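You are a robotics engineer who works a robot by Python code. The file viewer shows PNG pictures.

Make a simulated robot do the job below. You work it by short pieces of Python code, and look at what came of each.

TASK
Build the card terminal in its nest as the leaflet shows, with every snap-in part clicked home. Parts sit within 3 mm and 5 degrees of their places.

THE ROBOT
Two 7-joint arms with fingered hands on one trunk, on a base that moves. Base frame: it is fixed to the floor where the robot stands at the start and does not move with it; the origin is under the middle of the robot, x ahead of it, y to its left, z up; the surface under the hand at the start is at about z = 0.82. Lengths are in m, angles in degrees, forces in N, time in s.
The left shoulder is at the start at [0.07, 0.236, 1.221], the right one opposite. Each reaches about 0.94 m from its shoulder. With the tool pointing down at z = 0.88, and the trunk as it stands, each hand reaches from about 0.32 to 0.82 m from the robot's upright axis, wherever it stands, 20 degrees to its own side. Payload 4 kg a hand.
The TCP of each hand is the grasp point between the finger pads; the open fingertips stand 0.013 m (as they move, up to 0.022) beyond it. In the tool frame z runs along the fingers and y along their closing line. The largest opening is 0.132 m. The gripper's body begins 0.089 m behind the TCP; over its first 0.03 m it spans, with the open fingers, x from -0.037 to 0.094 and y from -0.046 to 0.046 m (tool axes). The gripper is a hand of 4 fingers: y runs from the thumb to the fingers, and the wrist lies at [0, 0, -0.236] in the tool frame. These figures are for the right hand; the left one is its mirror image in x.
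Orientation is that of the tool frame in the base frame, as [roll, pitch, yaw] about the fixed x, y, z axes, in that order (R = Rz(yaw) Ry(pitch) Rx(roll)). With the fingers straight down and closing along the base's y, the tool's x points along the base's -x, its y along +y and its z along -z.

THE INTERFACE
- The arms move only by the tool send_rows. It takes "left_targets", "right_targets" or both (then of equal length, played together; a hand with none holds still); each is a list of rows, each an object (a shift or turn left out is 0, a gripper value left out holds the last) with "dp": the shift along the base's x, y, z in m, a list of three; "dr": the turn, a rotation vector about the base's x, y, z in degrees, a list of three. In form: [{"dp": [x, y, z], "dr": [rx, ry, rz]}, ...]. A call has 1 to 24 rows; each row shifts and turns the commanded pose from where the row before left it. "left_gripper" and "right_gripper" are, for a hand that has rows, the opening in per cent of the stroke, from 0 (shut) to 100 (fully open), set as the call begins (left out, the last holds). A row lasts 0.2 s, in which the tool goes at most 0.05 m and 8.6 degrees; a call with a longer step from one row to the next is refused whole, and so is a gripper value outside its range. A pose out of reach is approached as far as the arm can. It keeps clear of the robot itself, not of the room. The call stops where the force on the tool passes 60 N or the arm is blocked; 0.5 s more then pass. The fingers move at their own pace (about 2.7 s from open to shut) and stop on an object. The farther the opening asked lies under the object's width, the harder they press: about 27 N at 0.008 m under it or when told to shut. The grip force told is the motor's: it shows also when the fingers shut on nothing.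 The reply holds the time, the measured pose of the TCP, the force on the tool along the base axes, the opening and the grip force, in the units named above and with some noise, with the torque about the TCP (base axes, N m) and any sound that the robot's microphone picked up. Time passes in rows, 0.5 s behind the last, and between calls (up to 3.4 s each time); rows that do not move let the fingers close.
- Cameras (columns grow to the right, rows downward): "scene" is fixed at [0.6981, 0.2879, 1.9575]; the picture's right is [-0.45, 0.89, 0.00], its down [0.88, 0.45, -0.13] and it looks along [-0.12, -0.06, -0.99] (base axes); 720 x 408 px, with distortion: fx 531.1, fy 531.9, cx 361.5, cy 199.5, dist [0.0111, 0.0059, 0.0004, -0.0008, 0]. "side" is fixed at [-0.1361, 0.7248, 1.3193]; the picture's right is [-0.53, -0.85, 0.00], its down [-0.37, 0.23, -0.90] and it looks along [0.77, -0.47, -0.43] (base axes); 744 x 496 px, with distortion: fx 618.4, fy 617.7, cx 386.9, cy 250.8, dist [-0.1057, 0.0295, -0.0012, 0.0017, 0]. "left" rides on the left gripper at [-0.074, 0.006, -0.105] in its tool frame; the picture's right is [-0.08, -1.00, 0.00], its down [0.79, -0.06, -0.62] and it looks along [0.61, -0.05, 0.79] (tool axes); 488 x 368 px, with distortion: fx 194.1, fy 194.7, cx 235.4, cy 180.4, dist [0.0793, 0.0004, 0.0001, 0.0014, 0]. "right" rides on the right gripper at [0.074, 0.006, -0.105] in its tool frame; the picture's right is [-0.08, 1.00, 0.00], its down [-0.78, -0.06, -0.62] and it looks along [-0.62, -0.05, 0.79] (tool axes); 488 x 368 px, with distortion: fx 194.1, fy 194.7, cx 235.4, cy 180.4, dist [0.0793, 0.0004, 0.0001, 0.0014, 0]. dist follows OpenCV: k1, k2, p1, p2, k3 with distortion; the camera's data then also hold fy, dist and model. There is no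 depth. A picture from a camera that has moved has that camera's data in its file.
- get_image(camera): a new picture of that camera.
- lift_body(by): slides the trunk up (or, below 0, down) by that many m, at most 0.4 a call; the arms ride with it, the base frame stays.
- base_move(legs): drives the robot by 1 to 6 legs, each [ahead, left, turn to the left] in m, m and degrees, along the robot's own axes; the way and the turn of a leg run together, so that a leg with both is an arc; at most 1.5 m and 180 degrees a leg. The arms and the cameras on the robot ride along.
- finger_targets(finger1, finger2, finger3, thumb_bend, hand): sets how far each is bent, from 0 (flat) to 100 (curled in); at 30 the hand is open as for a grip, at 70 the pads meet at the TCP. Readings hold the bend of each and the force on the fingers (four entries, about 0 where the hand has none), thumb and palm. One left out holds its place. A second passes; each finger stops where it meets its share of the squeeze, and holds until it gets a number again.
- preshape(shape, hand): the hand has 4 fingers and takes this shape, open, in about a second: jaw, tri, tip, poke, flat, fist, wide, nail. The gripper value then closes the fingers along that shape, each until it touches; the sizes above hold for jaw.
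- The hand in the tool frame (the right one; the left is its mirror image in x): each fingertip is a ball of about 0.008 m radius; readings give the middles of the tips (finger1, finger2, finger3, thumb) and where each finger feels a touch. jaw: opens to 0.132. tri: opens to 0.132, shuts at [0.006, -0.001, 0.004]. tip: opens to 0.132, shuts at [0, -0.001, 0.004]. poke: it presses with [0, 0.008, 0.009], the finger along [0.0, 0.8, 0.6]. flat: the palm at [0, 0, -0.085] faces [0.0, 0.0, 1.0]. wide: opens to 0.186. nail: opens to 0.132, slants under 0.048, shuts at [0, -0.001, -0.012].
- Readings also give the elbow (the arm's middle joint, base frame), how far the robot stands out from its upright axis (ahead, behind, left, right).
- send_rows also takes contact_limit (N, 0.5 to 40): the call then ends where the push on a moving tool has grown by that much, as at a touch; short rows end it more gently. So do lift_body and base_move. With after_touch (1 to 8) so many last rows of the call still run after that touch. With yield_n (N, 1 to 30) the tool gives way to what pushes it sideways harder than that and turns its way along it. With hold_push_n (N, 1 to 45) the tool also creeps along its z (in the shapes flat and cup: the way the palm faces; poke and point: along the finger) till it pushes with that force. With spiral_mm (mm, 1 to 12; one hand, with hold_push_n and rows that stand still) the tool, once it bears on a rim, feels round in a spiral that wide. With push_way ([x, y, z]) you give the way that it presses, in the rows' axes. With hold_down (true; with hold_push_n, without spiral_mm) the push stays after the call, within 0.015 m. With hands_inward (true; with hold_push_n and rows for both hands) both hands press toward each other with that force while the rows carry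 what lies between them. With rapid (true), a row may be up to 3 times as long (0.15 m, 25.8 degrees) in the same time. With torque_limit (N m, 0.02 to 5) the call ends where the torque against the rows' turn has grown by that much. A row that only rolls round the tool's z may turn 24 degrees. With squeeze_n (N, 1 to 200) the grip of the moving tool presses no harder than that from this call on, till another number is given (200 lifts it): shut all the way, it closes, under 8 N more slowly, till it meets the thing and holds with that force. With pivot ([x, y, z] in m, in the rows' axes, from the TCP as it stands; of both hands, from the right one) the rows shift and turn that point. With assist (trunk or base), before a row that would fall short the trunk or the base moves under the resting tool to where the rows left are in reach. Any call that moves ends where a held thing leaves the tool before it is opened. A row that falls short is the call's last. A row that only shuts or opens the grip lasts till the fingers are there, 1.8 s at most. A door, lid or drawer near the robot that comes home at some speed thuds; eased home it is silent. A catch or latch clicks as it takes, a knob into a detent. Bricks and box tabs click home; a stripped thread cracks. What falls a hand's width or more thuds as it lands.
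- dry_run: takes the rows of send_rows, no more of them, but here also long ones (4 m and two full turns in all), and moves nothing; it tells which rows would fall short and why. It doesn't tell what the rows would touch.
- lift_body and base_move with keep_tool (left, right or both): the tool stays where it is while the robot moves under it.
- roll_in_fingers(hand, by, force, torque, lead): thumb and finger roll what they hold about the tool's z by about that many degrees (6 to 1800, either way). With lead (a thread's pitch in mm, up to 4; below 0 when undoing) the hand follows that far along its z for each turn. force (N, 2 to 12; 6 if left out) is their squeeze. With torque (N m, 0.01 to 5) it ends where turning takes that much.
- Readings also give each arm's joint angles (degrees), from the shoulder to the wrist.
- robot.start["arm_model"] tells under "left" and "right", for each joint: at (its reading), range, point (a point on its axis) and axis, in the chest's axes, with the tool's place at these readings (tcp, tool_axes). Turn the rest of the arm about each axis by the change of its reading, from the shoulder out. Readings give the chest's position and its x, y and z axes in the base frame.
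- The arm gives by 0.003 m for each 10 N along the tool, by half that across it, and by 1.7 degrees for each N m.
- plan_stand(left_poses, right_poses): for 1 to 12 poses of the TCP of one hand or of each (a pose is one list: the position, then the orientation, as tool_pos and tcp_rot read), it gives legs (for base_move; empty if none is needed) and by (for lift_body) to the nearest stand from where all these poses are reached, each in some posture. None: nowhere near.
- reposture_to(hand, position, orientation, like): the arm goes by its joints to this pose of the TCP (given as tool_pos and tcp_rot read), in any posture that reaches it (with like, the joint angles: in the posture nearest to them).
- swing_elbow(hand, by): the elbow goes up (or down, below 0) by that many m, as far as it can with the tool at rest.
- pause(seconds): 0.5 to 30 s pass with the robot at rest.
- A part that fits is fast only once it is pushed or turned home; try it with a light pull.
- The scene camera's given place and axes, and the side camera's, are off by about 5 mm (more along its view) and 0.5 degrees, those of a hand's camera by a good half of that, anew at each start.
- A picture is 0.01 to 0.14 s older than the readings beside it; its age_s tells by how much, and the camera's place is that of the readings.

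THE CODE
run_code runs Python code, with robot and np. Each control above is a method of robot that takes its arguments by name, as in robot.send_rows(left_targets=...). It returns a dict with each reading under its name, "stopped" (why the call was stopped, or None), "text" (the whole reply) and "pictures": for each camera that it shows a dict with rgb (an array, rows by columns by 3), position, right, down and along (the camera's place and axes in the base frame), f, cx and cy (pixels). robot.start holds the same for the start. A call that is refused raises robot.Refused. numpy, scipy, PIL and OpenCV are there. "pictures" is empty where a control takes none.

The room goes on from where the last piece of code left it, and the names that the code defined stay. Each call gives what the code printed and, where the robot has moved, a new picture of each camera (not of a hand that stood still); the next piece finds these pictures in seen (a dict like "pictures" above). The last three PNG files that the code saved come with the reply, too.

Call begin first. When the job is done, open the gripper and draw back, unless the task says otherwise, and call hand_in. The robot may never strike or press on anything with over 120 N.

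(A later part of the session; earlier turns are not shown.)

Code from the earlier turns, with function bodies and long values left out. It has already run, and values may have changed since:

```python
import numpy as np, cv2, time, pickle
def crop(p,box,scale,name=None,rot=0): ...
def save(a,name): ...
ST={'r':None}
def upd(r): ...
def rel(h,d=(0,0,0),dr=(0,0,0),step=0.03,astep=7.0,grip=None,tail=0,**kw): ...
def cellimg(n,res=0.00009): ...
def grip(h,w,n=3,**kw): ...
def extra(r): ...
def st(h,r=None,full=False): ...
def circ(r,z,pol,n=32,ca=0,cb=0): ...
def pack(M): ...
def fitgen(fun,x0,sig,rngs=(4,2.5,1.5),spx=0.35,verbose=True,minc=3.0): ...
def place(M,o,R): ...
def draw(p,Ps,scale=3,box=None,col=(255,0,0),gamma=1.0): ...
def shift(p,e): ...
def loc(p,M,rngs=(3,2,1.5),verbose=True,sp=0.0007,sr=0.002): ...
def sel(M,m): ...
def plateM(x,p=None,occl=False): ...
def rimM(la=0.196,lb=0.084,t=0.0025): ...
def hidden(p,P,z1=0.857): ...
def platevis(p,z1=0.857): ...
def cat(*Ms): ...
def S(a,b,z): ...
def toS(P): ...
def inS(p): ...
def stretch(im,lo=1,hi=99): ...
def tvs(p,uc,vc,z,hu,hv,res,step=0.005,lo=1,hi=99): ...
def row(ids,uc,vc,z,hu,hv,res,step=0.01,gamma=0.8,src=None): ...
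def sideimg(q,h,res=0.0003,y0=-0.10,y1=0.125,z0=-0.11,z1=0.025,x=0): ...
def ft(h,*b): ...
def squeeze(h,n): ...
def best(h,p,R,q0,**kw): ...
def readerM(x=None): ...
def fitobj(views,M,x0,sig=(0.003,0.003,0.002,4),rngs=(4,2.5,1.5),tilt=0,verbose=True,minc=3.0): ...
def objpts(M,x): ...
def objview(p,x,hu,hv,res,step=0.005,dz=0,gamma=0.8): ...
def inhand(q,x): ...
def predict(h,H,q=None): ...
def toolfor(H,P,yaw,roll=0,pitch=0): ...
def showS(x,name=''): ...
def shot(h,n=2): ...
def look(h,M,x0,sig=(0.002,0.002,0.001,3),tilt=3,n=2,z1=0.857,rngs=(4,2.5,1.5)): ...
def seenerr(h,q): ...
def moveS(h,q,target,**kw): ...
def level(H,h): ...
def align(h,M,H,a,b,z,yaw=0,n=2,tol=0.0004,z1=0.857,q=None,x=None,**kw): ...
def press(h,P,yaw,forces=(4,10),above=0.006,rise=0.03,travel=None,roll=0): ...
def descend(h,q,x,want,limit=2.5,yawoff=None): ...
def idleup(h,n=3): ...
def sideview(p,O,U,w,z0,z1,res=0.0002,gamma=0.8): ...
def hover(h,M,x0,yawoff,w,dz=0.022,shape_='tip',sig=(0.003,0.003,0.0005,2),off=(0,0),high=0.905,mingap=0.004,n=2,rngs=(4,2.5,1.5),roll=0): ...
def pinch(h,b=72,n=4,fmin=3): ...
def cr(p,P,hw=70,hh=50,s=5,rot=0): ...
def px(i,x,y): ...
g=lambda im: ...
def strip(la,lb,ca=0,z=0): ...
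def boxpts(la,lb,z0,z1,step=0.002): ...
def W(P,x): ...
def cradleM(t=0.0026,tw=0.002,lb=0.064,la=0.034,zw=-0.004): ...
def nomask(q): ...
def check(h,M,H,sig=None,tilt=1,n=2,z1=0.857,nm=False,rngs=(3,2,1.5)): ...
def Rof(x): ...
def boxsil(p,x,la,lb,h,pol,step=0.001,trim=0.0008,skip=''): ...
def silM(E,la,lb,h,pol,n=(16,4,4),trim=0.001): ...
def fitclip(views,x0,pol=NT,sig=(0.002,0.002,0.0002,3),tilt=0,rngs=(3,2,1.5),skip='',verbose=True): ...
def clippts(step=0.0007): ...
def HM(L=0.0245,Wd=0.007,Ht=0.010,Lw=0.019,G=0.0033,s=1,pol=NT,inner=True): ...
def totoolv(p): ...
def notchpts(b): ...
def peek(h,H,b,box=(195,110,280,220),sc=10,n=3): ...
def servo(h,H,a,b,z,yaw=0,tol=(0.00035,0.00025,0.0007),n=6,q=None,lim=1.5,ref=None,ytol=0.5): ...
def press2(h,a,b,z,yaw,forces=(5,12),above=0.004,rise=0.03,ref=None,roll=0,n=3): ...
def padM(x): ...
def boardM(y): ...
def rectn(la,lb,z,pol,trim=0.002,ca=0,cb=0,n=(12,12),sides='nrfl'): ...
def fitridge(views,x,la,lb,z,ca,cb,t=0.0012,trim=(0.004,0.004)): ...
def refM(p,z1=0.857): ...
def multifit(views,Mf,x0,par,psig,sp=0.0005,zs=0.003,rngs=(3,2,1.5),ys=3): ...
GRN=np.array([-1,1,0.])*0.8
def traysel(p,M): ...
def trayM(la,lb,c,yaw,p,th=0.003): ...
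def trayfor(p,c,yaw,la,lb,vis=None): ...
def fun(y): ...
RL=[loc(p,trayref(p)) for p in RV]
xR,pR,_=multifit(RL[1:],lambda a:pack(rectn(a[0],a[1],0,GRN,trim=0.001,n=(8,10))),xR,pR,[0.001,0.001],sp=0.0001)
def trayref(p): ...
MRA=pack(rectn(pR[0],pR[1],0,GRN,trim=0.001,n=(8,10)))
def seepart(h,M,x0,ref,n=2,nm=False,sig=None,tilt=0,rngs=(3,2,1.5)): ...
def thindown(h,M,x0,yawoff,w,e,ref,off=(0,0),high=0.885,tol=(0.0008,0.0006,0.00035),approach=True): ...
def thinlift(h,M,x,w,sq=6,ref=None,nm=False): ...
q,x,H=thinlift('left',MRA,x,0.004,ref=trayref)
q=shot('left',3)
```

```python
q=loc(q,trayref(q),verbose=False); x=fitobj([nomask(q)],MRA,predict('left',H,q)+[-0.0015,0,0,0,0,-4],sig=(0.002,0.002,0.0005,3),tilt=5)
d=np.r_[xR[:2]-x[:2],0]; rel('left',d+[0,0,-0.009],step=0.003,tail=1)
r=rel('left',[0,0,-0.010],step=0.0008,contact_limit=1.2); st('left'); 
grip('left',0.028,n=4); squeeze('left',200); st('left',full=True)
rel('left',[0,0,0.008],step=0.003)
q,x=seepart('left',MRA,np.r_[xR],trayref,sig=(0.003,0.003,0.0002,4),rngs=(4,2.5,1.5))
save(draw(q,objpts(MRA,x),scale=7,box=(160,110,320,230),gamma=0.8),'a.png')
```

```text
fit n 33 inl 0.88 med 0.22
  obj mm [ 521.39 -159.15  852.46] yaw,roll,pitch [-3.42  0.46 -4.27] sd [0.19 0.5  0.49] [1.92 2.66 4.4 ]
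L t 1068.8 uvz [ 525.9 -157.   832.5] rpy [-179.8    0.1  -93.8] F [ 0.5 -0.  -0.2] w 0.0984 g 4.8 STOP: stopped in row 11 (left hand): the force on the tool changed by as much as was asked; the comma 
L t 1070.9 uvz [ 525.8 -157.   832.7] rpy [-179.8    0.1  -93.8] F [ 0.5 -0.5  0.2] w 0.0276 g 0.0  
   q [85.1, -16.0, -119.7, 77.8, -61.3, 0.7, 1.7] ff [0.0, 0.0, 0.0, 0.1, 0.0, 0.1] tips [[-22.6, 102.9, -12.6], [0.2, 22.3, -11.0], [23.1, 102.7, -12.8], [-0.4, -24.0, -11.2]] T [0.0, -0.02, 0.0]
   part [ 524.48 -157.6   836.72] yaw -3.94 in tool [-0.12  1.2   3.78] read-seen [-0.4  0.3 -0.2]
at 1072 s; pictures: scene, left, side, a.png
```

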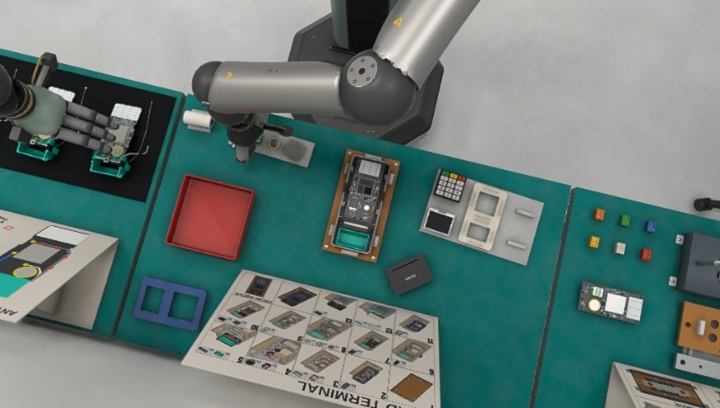

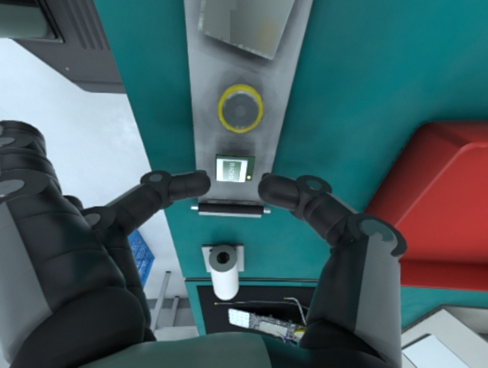

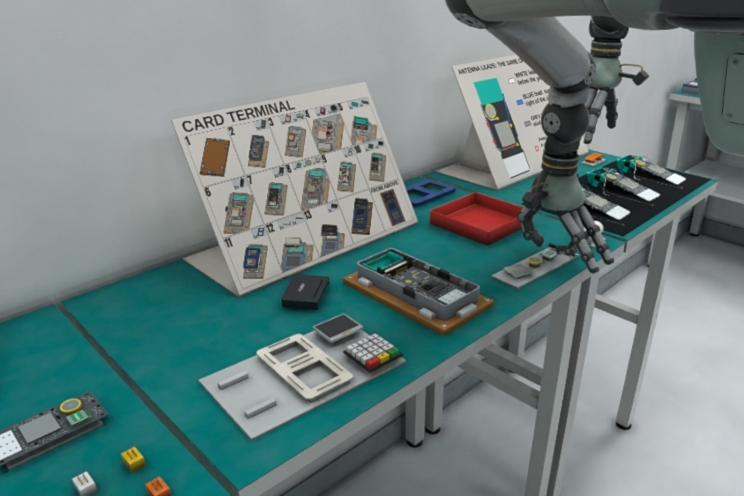

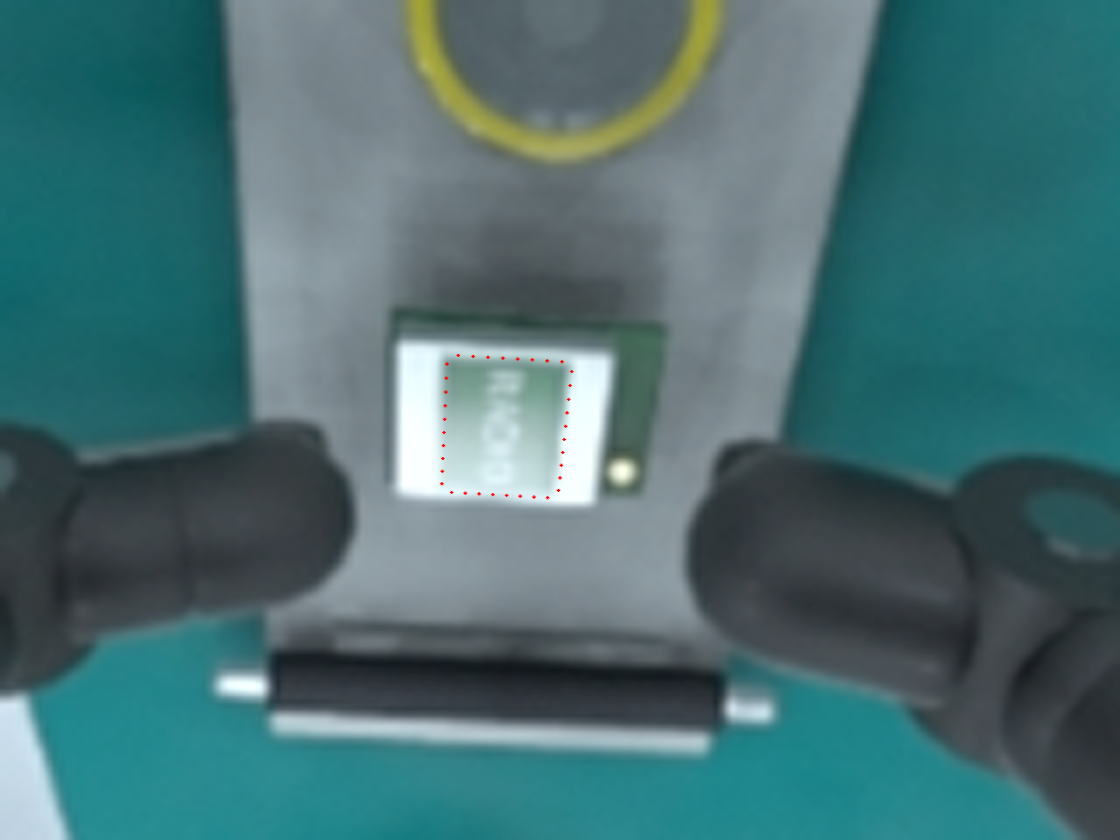

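```python
def idleup(h,n=6):
    for i in range(n):
        b=ST['r'][h+'_bend']; kw={}
        if i==0 or b[0]>2: kw['finger1']=0
        if i==0 or b[2]>2: kw['finger3']=0
        if i>=2 and len(kw)==2: kw.pop('finger3' if i%2 else 'finger1')
        upd(robot.finger_targets(hand=h,**kw))
        if max(ST['r'][h+'_bend'][0],ST['r'][h+'_bend'][2])<3: break
    st(h,full=True)
WH=np.array([0.7,0,0.3])
def radM(a): return pack(rectn(pR[0],pR[1],0,GRN,trim=0.001,n=(8,10))+rectn(a[0],a[1],0,WH,trim=0.001,n=(12,10),ca=a[2],sides='nfr')+rectn(0.026,a[3],a[4],-WH,trim=0.001,n=(14,8),ca=a[5],sides='lf'))
_,pRR,_=multifit(RL[1:6],radM,xR,[0.020,0.018,0,0.020,-0.004,0.002],[0.001]*6,sp=0.0001,zs=0.0001)
MRA2=pack(rectn(pRR[0],pRR[1],0,WH,trim=0.001,n=(12,10),ca=pRR[2],sides='nfr')+rectn(0.026,pRR[3],pRR[4],-WH,trim=0.001,n=(14,8),ca=pRR[5],sides='lf')+rectn(pR[0],pR[1],0,-WH,trim=0.001,n=(8,10),sides='nf'))
x[2]=xR[2]
q,x=thindown('left',MRA2,x[:4],-90,0.028,0.0025,trayref,off=(0,0.001),approach=False)
q,x,H=thinlift('left',MRA2,x,0.008,sq=7,ref=trayref,nm=True)
```

```text
fit n 425 inl 0.95 med 0.17
  pose [ 524.28 -158.13  836.72] -4.01 par [20.13 18.06 -0.15 20.67 -3.59  2.09] sd [0.14 0.32 0.12 0.35 0.38 0.2 ] zsd 0.09
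   part [ 524.16 -157.4   836.71] yaw -3.89 in tool [-0.29  1.54  3.8 ] read-seen [-0.4  0.3 -0.2]
   part [ 524.19 -158.    836.71] yaw -3.75 in tool [ 0.04  0.72 -5.9 ] read-seen [-1.1 -0.6  0.6]
L t 1075.1 uvz [ 523.9 -158.7  831.9] rpy [-179.8    0.1  -93.8] F [ 0.5 -0.1  0.9] w 0.0189 g 7.0  
   q [84.8, -16.0, -119.7, 77.7, -61.4, 0.5, 1.6] ff [0.0, 5.8, 0.0, 0.0, 5.7, 0.0] tips [[-23.1, 84.3, 0.7], [1.0, 16.8, -10.8], [22.5, 84.6, 0.2], [0.2, -21.3, -12.4]] T [-0.02, 0.0, -0.03]
[None, [0.0002, 0.0126, -0.0039], None, [0.0005, -0.0147, -0.0045]]
L t 1080.6 uvz [ 523.9 -158.7  831.9] rpy [-179.8    0.1  -93.8] F [-0.3 -1.1  0.4] w 0.1008 g 5.3  
   q [84.8, -16.0, -119.7, 77.7, -61.4, 0.5, 1.6] ff [0.0, 5.7, 0.0, 0.0, 5.7, 0.0] tips [[-23.3, 93.6, -3.9], [1.0, 16.8, -10.8], [23.0, 94.8, -6.1], [0.2, -21.3, -12.4]] T [0.02, 0.0, -0.01]
[None, [0.0003, 0.0114, -0.0043], None, [0.0005, -0.0139, -0.0045]]
   part [ 524.74 -158.12  836.7 ] yaw -3.97 in tool [-0.02  0.21 -5.35] read-seen [-1.  -0.5  0.5]
L t 1081.7 uvz [ 525.1 -158.7  834.8] rpy [-179.8    0.1  -93.8] F [ 0.5  0.4 -0.1] w 0.1008 g 5.4  
   part [ 524.68 -158.43  840.06] yaw -3.78 in tool [ 0.11  0.23 -5.23] read-seen [ 0.2 -0.3 -0. ]
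   tilt [0.7 0.1]
at 1082 s; pictures: scene, left, side, a.png
```

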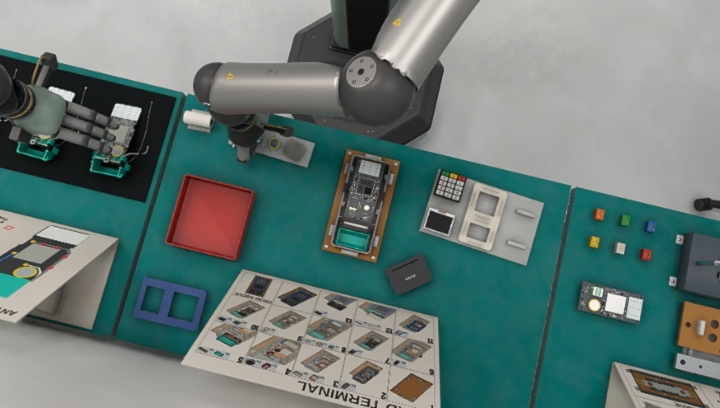

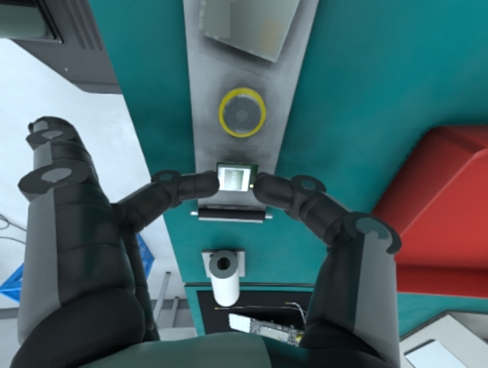

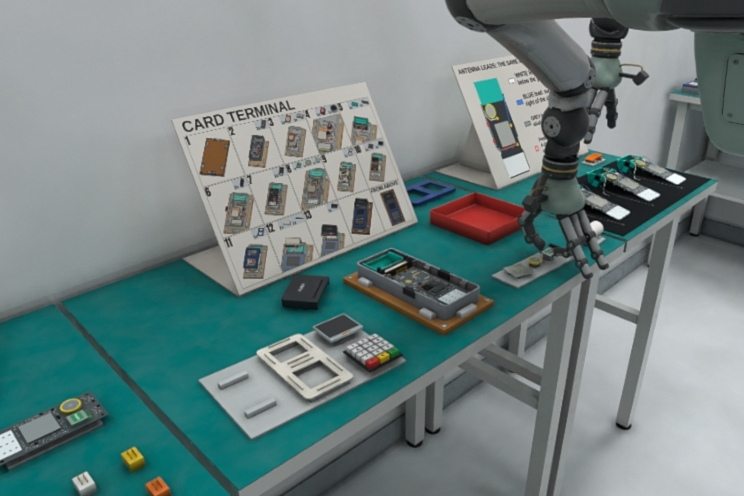

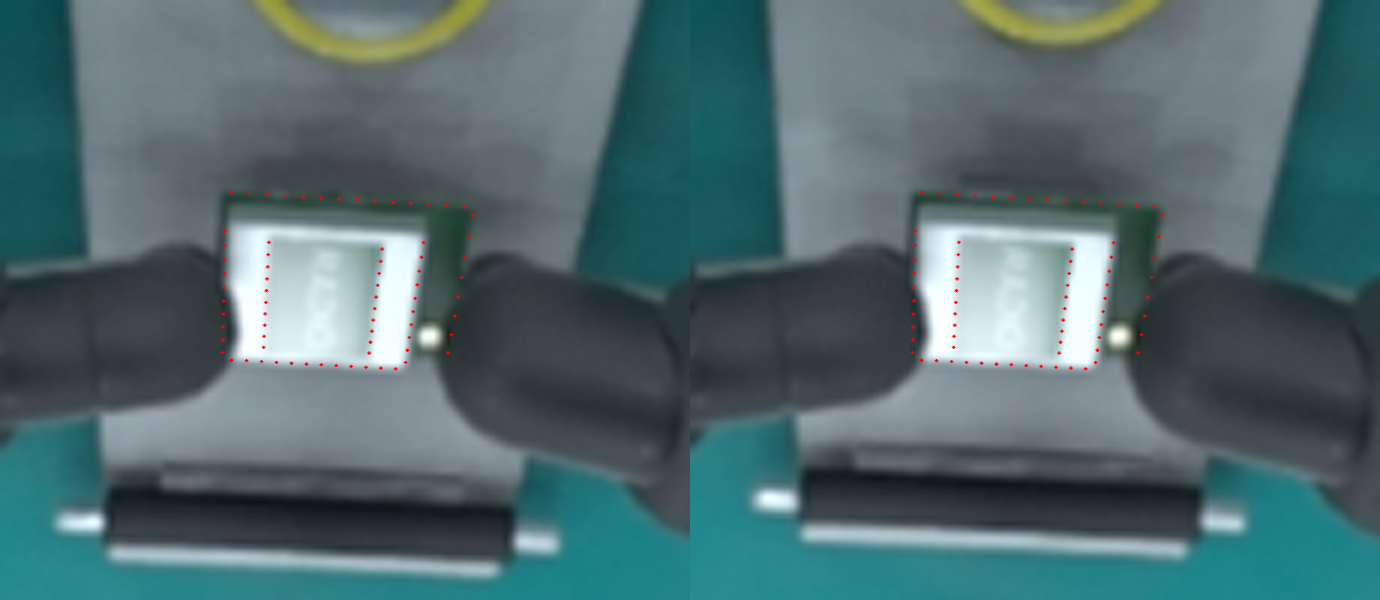

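```python
print(ST['r']['left_bend'])
for kw in [dict(finger1=5,finger3=5),dict(finger1=0,finger3=0),dict(finger1=0,finger3=0)]:
    upd(robot.finger_targets(hand='left',**kw)); print(kw,ST['r']['left_bend'],ST['r']['left_finger forces'],(np.array(ST['r']['left_fingertips'])*1000).round(1).tolist())
print(ST['r']['text'][:1500])
```

```text
[10.0, 71.0, 8.0, 52.0]
{'finger1': 5, 'finger3': 5} [10.0, 71.0, 7.0, 52.0] [0.0, 5.6, 0.0, 0.0, 5.4, 0.1] [[-23.3, 93.6, -3.9], [1.0, 16.8, -10.8], [23.5, 96.3, -7.6], [0.2, -21.3, -12.4]]
{'finger1': 0, 'finger3': 0} [10.0, 71.0, 0.0, 52.0] [0.0, 5.7, 0.0, 0.0, 5.3, 0.0] [[-23.3, 93.6, -3.9], [1.0, 16.8, -10.8], [22.7, 104.2, -13.4], [0.2, -21.3, -12.4]]
{'finger1': 0, 'finger3': 0} [10.0, 71.0, 0.0, 52.0] [0.0, 5.5, 0.0, 0.1, 5.4, 0.1] [[-23.3, 93.6, -3.9], [1.0, 16.8, -10.8], [23.1, 103.0, -12.8], [0.2, -21.3, -12.4]]
time: 1084.3
left_tool_pos: [0.5476, -0.0335, 0.8347]
left_tcp_rot: [-179.8, 0.1, -80.5]
left_wrist_force: [0.4, -0.2, 0.1]
left_mean force: [0.01, -0.26, -0.08]
left_wrist_torque: [-0.02, 0.0, 0.0]
left_grip_width: 0.1008
left_gripper_force: 5.3
left_shape: fingers
left_bend: [10.0, 71.0, 0.0, 52.0]
left_finger forces: [0.0, 5.5, 0.0, 0.1, 5.4, 0.1]
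left_fingertips: [[-0.0233, 0.0936, -0.0039], [0.001, 0.0168, -0.0108], [0.0231, 0.103, -0.0128], [0.0002, -0.0213, -0.0124]]
left_touch: [-, [-0.0003, 0.0108, -0.0045], -, [-0.0009, -0.0138, -0.0028]]
left_joint angles: [85.2, -15.9, -119.3, 78.2, -61.7, 0.6, 1.8]
left_elbow: [0.4748, 0.2062, 1.2841]
right_tool_pos: [0.7057, -0.3047, 0.9895]
right_tcp_rot: [-179.9, 0.2, -166.5]
right_wrist_force: [-0.8, -0.1, -0.5]
right_mean force: [0.08, 0.08, -0.24]
right_wrist_torque: [0.01, 0.01, 0.04]
right_grip_width: 0.1317
right_gripper_force: 0.1
right_shape: jaw
right_bend: [30.0, 30.0, 30.0, 30.0]
right_finger forces: [0.0, 0.0, 0.0, 0.0, 0.0, 0.0]
right_fingertips: [[0.0234, 0.0737, 0.0049], [0.0001, 0.0734, 0.0047], [-0.0236, 0.0743, 0.0052], [-0.0002, -0.0745, 0.004]]
right_joint angles: [111.3, 63.7, -123.5, 97.4, -74.4, 7.1, 31.7]
right_elbow: [0.4743, -0.4598, 1.3751]
trunk travel left (down, up): [-0.806, 0.134]
robot x, y, heading: [0.1153, 0.0083, 13.1]
stands out: [0.556, 0.288, 0.304, 0.616]
chest position: [0.1222, 0.0054, 1.328]
chest axes: [[0.9737, 0.2277, -0.0035], [-0.2276, 0.9737, 0.0023], [0.0039, -0.0015, 1.0]]
at 1084 s; pictures: scene, side
```

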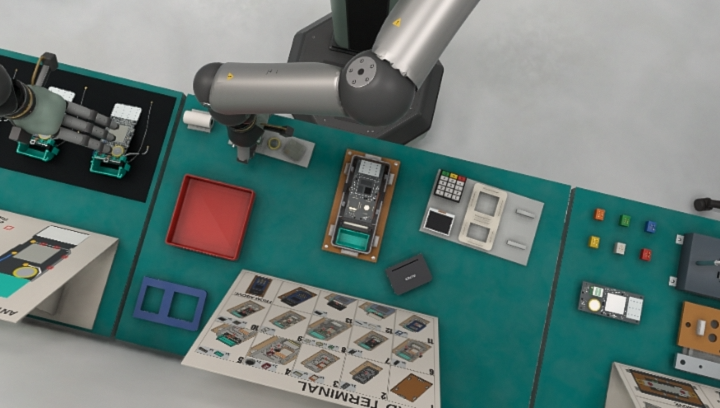

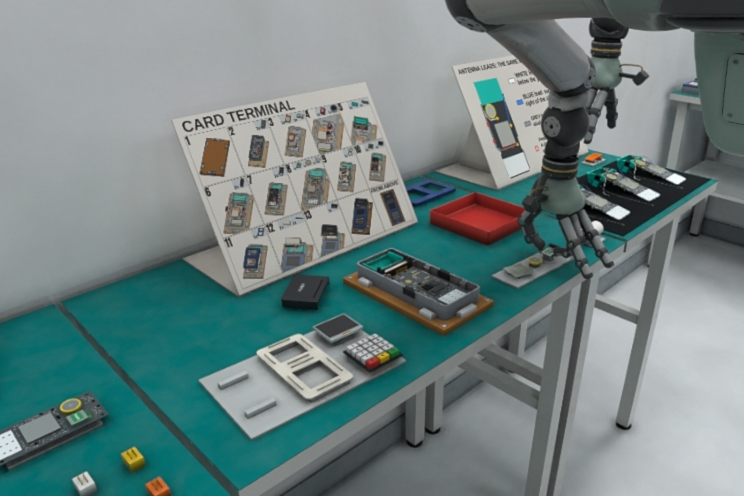

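```python
for kw in [dict(finger1=17),dict(finger1=0),dict(finger1=0),dict(finger1=0)]:
    upd(robot.finger_targets(hand='left',**kw)); print(kw,ST['r']['left_bend'],ST['r']['left_finger forces'],(np.array(ST['r']['left_fingertips'])*1000).round(1).tolist())
if ST['r']['left_bend'][0]>3:
    squeeze('left',10); print(ST['r']['left_bend'],ST['r']['left_finger forces'])
    for kw in [dict(finger1=0),dict(finger1=0)]:
        upd(robot.finger_targets(hand='left',**kw)); print(kw,ST['r']['left_bend'],ST['r']['left_finger forces'],(np.array(ST['r']['left_fingertips'])*1000).round(1).tolist())
q,x=seepart('left',MRA2,predict('left',H),trayref,nm=True,sig=(0.002,0.002,0.0005,3),tilt=3); print(x[4:])
save(draw(q,objpts(MRA2,predict('left',H,q)),scale=7,box=(170,130,310,230),gamma=0.8),'a.png')
```

```text
{'finger1': 17} [10.0, 71.0, 0.0, 52.0] [0.0, 5.6, 0.1, 0.0, 5.4, 0.1] [[-23.3, 93.6, -3.9], [1.0, 16.8, -10.8], [23.1, 103.0, -12.8], [0.2, -21.3, -12.4]]
{'finger1': 0} [10.0, 71.0, 0.0, 52.0] [0.0, 5.5, 0.0, 0.0, 5.4, 0.1] [[-23.3, 93.6, -3.9], [1.0, 16.8, -10.8], [23.1, 103.0, -12.8], [0.2, -21.3, -12.4]]
{'finger1': 0} [10.0, 71.0, 0.0, 52.0] [0.0, 5.6, 0.1, 0.0, 5.4, 0.0] [[-23.3, 93.6, -3.9], [1.0, 16.8, -10.8], [23.1, 103.0, -12.8], [0.2, -21.3, -12.4]]
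{'finger1': 0} [10.0, 71.0, 0.0, 52.0] [0.0, 5.6, 0.0, 0.1, 5.4, 0.0] [[-23.3, 93.6, -3.9], [1.0, 16.8, -10.8], [23.1, 103.0, -12.8], [0.2, -21.3, -12.4]]
[10.0, 71.0, 0.0, 52.0] [0.0, 5.7, 0.0, 0.1, 5.4, 0.0]
{'finger1': 0} [10.0, 71.0, 0.0, 52.0] [0.0, 5.6, 0.1, 0.1, 5.5, 0.1] [[-23.3, 93.6, -3.9], [1.0, 16.8, -10.8], [22.9, 105.8, -14.4], [0.2, -21.3, -12.4]]
{'finger1': 0} [10.0, 71.0, 0.0, 52.0] [0.0, 5.6, 0.0, 0.1, 5.4, 0.0] [[-23.3, 93.6, -3.9], [1.0, 16.8, -10.8], [22.9, 105.8, -14.4], [0.2, -21.3, -12.4]]
   part [ 524.81 -158.33  839.94] yaw -3.89 in tool [ 0.15  0.2  -5.17] read-seen [ 0.2 -0.4 -0.1]
[0.664  0.3233]
at 1090 s; pictures: scene, side, a.png
```

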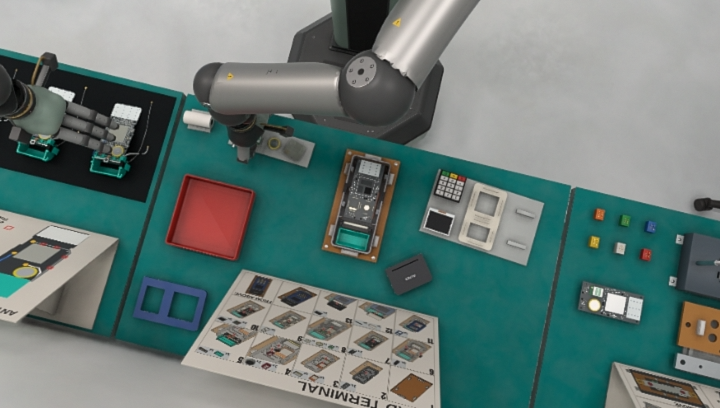

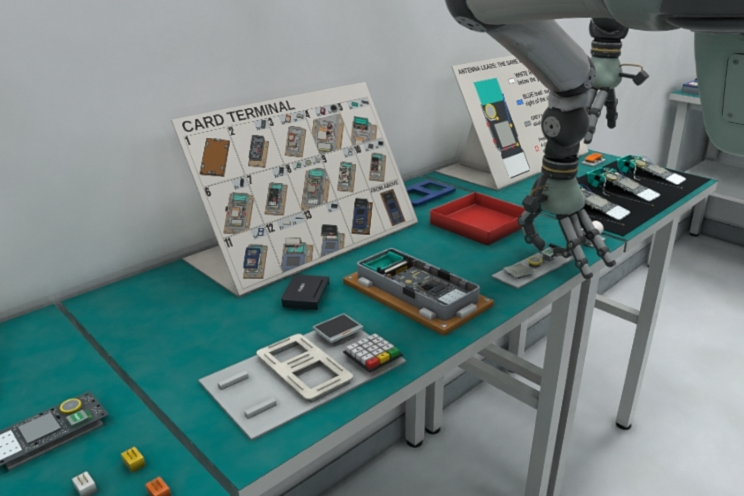

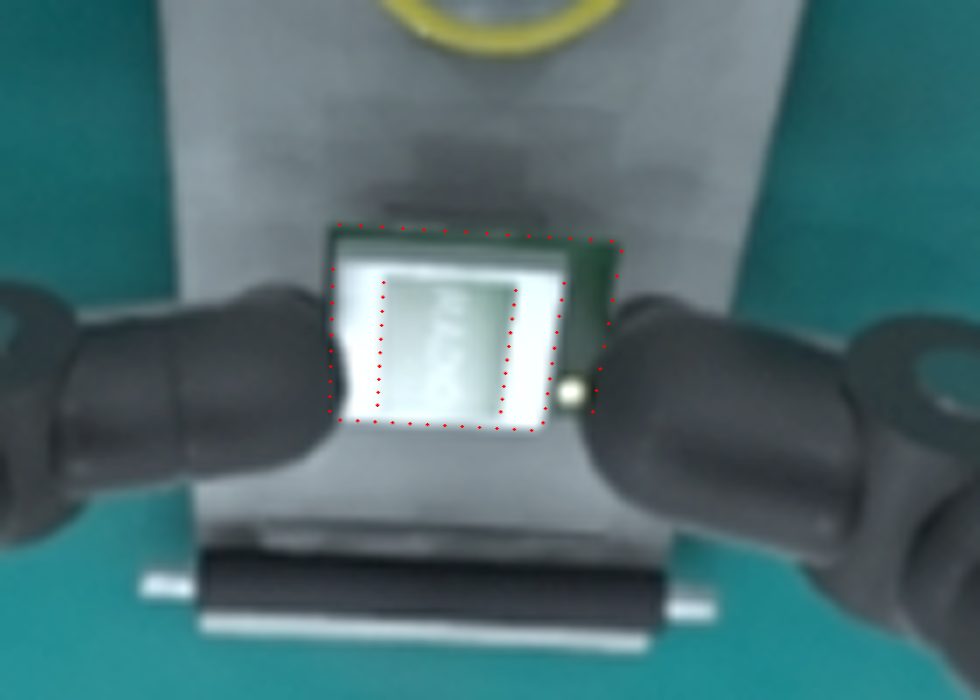

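```python
rel('left',[0,0,0.006],step=0.003)
for kw in [dict(finger1=30),dict(finger1=0,finger3=0),dict(finger1=0,finger3=0),dict(finger1=0,finger3=0)]:
    upd(robot.finger_targets(hand='left',**kw)); print(kw,ST['r']['left_bend'],ST['r']['left_finger forces'],(np.array(ST['r']['left_fingertips'])*1000).round(1).tolist())
q,x=seepart('left',MRA2,predict('left',H),trayref,nm=True,sig=(0.002,0.002,0.0005,3),tilt=3); print(x[4:])
save(crop(q,(0,90,244,330),4),'a.png')
```

```text
{'finger1': 30} [14.0, 71.0, 0.0, 52.0] [0.0, 5.6, 0.1, 0.1, 5.5, 0.0] [[-23.3, 87.5, -0.7], [1.0, 16.8, -10.8], [22.9, 105.8, -14.4], [0.2, -21.3, -12.4]]
{'finger1': 0, 'finger3': 0} [20.0, 71.0, 0.0, 52.0] [0.0, 5.7, 0.0, 0.0, 5.5, 0.0] [[-23.3, 82.1, 3.2], [1.0, 16.8, -10.8], [22.9, 105.8, -14.4], [0.2, -21.3, -12.4]]
{'finger1': 0, 'finger3': 0} [23.0, 71.0, 0.0, 52.0] [0.0, 5.6, 0.0, 0.1, 5.5, 0.0] [[-23.9, 79.7, 4.2], [1.0, 16.8, -10.8], [22.9, 105.8, -14.4], [0.2, -21.3, -12.4]]
{'finger1': 0, 'finger3': 0} [17.0, 71.0, 0.0, 52.0] [0.1, 5.6, 0.1, 0.0, 5.6, 0.0] [[-23.0, 85.5, 1.0], [1.0, 16.8, -10.8], [22.9, 105.8, -14.4], [0.2, -21.3, -12.4]]
   part [ 525.26 -157.47  847.01] yaw -3.70 in tool [-0.38  0.3  -5.9 ] read-seen [-1.1  0.2  0.7]
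[1.2329 0.0966]
at 1094 s; pictures: scene, left, side, a.png
```

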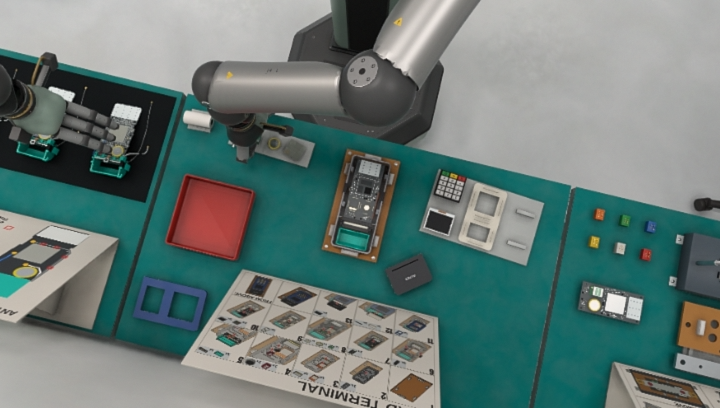

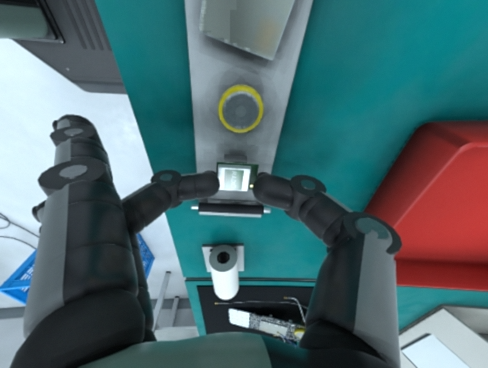

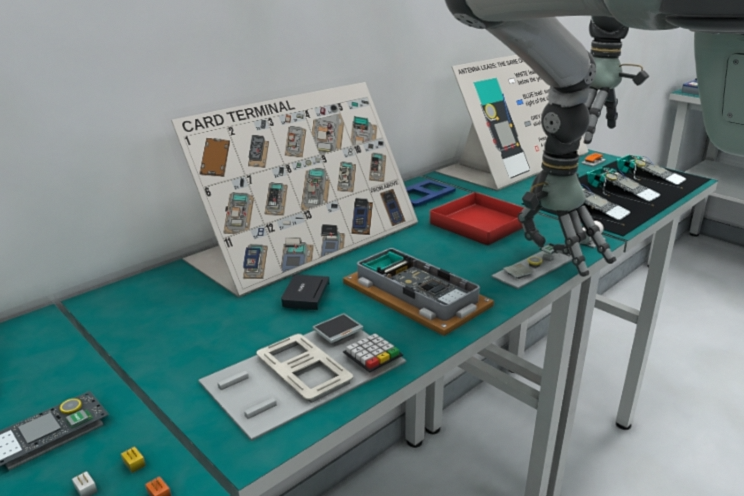

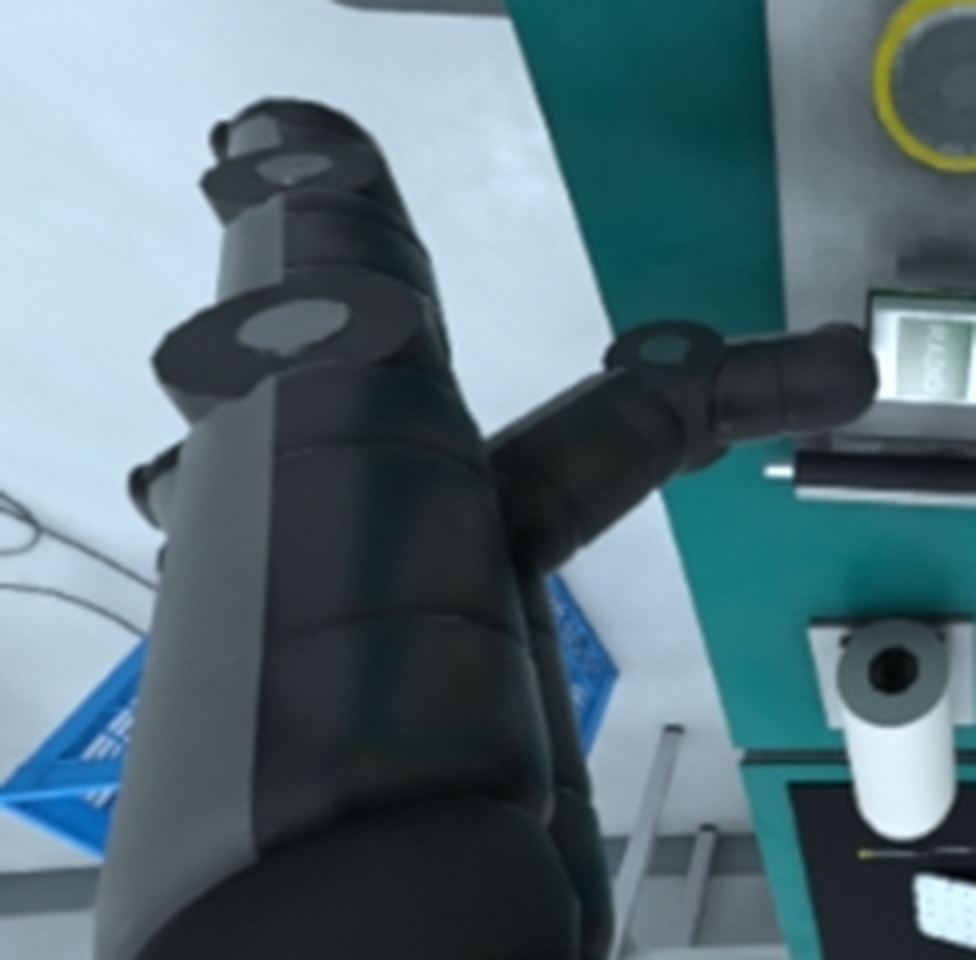

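```python
for i in range(8):
    upd(robot.finger_targets(hand='left',finger1=0,finger3=0)); print(ST['r']['left_bend'],ST['r']['left_finger forces'],(np.array(ST['r']['left_fingertips'])*1000).round(1).tolist())
    if ST['r']['left_bend'][0]<1: break
```

```text
[18.0, 71.0, 0.0, 52.0] [0.1, 5.6, 0.0, 0.1, 5.5, 0.0] [[-23.1, 85.0, 0.8], [1.0, 16.8, -10.8], [22.9, 105.8, -14.4], [0.2, -21.3, -12.4]]
[18.0, 71.0, 0.0, 52.0] [0.0, 5.7, 0.0, 0.1, 5.4, 0.0] [[-23.1, 85.0, 0.8], [1.0, 16.8, -10.8], [22.9, 105.8, -14.4], [0.2, -21.3, -12.4]]
[18.0, 71.0, 0.0, 52.0] [0.0, 5.5, 0.0, 0.0, 5.5, 0.0] [[-23.1, 85.0, 0.8], [1.0, 16.8, -10.8], [22.9, 105.8, -14.4], [0.2, -21.3, -12.4]]
[18.0, 71.0, 0.0, 52.0] [0.0, 5.7, 0.0, 0.0, 5.5, 0.1] [[-23.1, 85.0, 0.8], [1.0, 16.8, -10.8], [22.9, 105.8, -14.4], [0.2, -21.3, -12.4]]
[18.0, 71.0, 0.0, 52.0] [0.1, 5.6, 0.0, 0.0, 5.6, 0.1] [[-23.1, 85.0, 0.8], [1.0, 16.8, -10.8], [22.9, 105.8, -14.4], [0.2, -21.3, -12.4]]
[18.0, 71.0, 0.0, 52.0] [0.0, 5.6, 0.0, 0.0, 5.5, 0.0] [[-23.1, 85.0, 0.8], [1.0, 16.8, -10.8], [22.9, 105.8, -14.4], [0.2, -21.3, -12.4]]
[18.0, 71.0, 0.0, 52.0] [0.0, 5.6, 0.0, 0.1, 5.5, 0.0] [[-23.1, 85.0, 0.8], [1.0, 16.8, -10.8], [22.9, 105.8, -14.4], [0.2, -21.3, -12.4]]
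[18.0, 71.0, 0.0, 52.0] [0.0, 5.6, 0.0, 0.0, 5.6, 0.0] [[-23.1, 85.0, 0.8], [1.0, 16.8, -10.8], [22.9, 105.8, -14.4], [0.2, -21.3, -12.4]]
at 1102 s; pictures: scene, side
```

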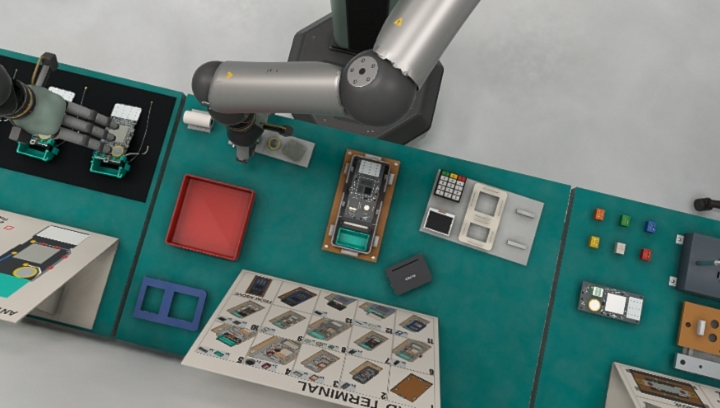

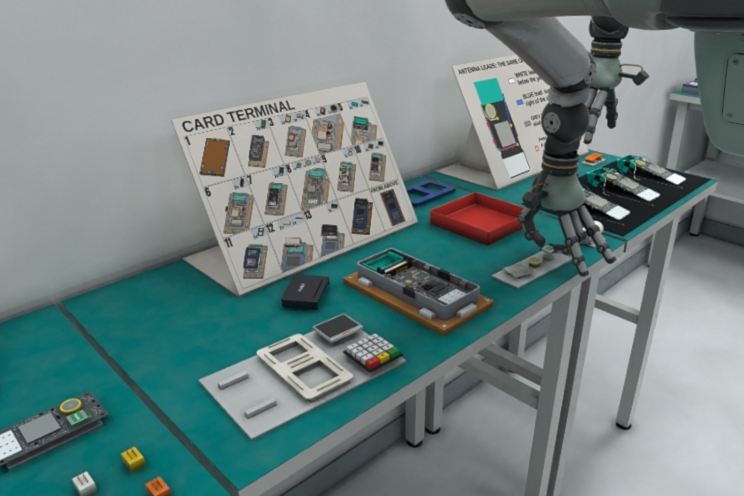

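```python
for kw in [dict(finger1=0),dict(finger1=1),dict(finger1=0),dict(finger1=2),dict(finger1=0)]:
    upd(robot.finger_targets(hand='left',**kw)); print(kw,ST['r']['left_bend'],ST['r']['left_finger forces'],(np.array(ST['r']['left_fingertips'])*1000).round(1).tolist(),extra(ST['r']))
```

```text
{'finger1': 0} [18.0, 71.0, 0.0, 52.0] [0.0, 5.6, 0.0, 0.0, 5.4, 0.0] [[-23.1, 85.0, 0.8], [1.0, 16.8, -10.8], [22.9, 105.8, -14.4], [0.2, -21.3, -12.4]] []
{'finger1': 1} [18.0, 71.0, 0.0, 52.0] [0.0, 5.6, 0.0, 0.0, 5.5, 0.0] [[-23.1, 85.0, 0.8], [1.0, 16.8, -10.8], [22.9, 105.8, -14.4], [0.2, -21.3, -12.4]] []
{'finger1': 0} [18.0, 71.0, 0.0, 52.0] [0.0, 5.7, 0.0, 0.0, 5.5, 0.0] [[-23.1, 85.0, 0.8], [1.0, 16.8, -10.8], [22.9, 105.8, -14.4], [0.2, -21.3, -12.4]] []
{'finger1': 2} [18.0, 71.0, 0.0, 52.0] [0.0, 5.6, 0.0, 0.1, 5.5, 0.1] [[-23.1, 85.0, 0.8], [1.0, 16.8, -10.8], [22.9, 105.8, -14.4], [0.2, -21.3, -12.4]] []
{'finger1': 0} [18.0, 71.0, 0.0, 52.0] [0.1, 5.6, 0.0, 0.0, 5.4, 0.0] [[-23.1, 85.0, 0.8], [1.0, 16.8, -10.8], [22.9, 105.8, -14.4], [0.2, -21.3, -12.4]] []
at 1106 s; pictures: scene, side
```

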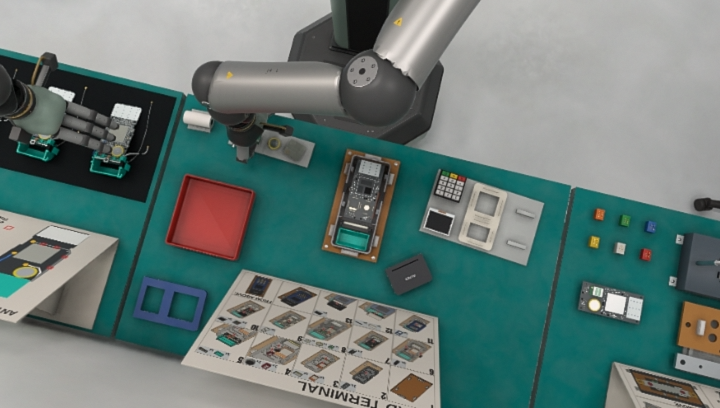

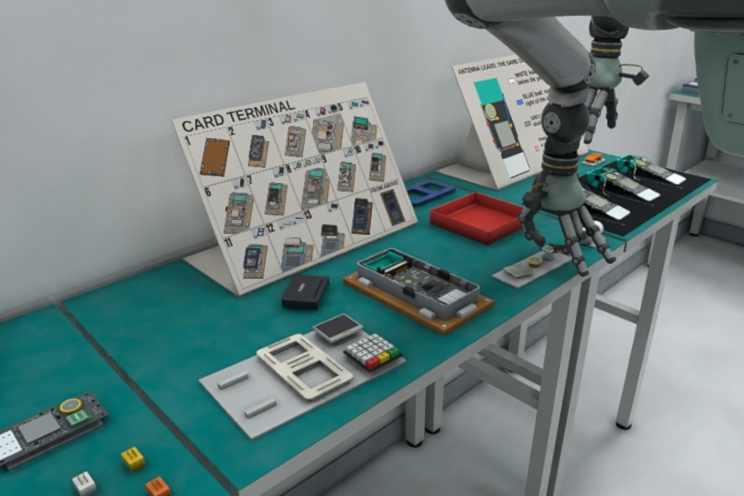

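```python
import inspect
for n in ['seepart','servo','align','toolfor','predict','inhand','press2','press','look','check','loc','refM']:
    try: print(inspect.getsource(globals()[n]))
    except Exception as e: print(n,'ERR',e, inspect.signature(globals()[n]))
st('left',full=True); print(ST['r']['left_bend'], ST['r']['left_touch'])
print(H)
```

```text
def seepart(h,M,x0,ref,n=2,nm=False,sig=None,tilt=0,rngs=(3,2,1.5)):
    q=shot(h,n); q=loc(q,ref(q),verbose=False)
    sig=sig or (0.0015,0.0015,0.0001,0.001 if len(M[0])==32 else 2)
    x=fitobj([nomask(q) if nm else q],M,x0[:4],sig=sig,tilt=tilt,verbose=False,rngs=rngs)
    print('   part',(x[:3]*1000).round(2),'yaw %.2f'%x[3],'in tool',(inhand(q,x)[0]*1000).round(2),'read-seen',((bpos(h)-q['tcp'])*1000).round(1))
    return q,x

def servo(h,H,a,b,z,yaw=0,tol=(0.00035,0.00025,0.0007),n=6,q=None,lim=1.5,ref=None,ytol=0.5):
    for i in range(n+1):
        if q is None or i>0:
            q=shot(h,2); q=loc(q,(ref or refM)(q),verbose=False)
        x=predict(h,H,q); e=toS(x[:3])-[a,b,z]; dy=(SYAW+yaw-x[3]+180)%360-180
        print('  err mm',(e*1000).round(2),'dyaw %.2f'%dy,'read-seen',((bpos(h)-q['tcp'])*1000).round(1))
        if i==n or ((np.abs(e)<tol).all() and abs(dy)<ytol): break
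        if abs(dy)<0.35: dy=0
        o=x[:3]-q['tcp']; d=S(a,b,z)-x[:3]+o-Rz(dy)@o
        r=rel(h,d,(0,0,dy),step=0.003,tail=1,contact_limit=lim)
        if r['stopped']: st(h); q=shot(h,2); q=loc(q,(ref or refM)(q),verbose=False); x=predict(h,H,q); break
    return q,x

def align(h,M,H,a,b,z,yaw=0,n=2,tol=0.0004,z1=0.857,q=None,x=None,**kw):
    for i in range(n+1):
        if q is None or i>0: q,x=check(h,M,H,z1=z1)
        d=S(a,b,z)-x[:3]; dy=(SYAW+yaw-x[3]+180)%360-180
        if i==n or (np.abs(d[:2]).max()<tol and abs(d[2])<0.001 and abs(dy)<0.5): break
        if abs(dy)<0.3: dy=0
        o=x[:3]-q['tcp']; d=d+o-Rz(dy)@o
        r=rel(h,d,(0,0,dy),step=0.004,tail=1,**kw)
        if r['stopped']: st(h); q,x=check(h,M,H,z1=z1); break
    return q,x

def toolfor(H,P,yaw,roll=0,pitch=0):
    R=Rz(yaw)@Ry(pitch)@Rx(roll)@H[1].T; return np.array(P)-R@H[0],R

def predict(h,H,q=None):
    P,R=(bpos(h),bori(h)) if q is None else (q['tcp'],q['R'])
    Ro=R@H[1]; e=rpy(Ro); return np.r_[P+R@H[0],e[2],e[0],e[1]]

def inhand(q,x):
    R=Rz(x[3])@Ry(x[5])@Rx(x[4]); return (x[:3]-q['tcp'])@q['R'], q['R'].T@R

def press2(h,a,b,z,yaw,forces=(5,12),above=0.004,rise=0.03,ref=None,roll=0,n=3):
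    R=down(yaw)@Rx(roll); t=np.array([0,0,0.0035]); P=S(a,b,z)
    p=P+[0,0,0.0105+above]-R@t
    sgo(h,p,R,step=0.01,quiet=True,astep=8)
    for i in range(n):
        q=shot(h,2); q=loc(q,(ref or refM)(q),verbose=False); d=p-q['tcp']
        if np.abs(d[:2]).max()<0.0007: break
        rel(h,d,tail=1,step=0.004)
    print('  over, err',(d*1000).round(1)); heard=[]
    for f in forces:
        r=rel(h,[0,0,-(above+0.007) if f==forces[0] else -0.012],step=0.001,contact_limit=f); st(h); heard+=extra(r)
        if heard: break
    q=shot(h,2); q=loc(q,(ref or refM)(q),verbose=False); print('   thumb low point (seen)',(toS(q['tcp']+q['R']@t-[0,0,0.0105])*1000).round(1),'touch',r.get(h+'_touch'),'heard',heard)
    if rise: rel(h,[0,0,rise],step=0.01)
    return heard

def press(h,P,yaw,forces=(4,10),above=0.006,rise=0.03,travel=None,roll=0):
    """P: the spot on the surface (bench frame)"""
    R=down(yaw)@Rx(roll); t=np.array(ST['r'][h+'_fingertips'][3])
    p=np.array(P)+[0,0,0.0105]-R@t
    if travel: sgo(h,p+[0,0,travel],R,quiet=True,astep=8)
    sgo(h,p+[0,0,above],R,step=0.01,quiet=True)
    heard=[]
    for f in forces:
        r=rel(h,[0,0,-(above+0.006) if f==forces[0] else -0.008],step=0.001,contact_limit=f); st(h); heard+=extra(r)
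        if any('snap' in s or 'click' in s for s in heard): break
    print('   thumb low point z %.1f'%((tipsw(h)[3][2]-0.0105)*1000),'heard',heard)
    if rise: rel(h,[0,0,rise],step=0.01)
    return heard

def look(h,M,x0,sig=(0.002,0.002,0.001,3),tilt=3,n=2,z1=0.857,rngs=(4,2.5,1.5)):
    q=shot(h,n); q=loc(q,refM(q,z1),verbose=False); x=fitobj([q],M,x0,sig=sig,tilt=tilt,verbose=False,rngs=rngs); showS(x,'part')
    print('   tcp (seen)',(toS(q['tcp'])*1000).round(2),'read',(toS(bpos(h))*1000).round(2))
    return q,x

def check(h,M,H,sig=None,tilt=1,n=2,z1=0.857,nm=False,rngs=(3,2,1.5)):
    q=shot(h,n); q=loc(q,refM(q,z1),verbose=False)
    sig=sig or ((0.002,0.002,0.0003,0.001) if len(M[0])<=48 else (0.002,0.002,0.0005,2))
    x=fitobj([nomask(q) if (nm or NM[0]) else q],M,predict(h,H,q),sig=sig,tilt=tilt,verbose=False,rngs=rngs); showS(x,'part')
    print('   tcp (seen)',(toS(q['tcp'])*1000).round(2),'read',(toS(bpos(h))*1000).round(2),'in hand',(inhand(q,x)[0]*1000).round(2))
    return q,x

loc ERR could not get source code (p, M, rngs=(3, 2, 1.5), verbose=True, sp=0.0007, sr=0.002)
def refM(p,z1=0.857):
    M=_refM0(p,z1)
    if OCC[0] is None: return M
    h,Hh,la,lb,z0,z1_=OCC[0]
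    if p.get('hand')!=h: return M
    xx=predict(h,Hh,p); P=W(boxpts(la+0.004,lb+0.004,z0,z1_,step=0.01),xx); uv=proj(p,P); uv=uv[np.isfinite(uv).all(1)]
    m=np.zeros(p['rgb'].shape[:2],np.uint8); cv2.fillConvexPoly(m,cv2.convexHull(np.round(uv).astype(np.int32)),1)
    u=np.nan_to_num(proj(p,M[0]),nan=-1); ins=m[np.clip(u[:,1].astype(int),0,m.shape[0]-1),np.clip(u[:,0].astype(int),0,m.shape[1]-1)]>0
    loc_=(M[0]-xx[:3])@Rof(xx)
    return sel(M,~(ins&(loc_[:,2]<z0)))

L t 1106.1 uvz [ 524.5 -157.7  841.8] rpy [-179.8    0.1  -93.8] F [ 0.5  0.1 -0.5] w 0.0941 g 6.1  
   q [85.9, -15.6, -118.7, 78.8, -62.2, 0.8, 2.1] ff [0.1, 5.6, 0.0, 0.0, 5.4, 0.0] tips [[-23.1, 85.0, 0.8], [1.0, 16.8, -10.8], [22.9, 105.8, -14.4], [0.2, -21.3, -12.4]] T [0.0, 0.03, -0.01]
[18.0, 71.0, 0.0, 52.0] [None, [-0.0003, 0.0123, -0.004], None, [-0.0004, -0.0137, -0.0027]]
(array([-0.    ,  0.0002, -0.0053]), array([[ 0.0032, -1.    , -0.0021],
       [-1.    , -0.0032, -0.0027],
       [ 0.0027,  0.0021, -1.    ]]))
at 1106 s; pictures: none, as the robot has not moved
```

```python
q=shot('left',1)
save(g(q['rgb'],0.8) if False else q['rgb'],'a.png')
s=robot.get_image(camera='scene'); 
p=s['pictures']['scene']['rgb']
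from PIL import Image
Image.fromarray(p).resize((1440,816),Image.LANCZOS).save('b.png')
Image.fromarray(np.clip(q['rgb'],0,255).astype(np.uint8)).resize((1464,1104),Image.LANCZOS).save('a.png')
im=cellimg(8)
print(type(im))
try: save(im,'c.png')
except Exception as e: print(e)
```

```text
<class 'numpy.ndarray'>
at 1106 s; pictures: b.png, a.png, c.png
```

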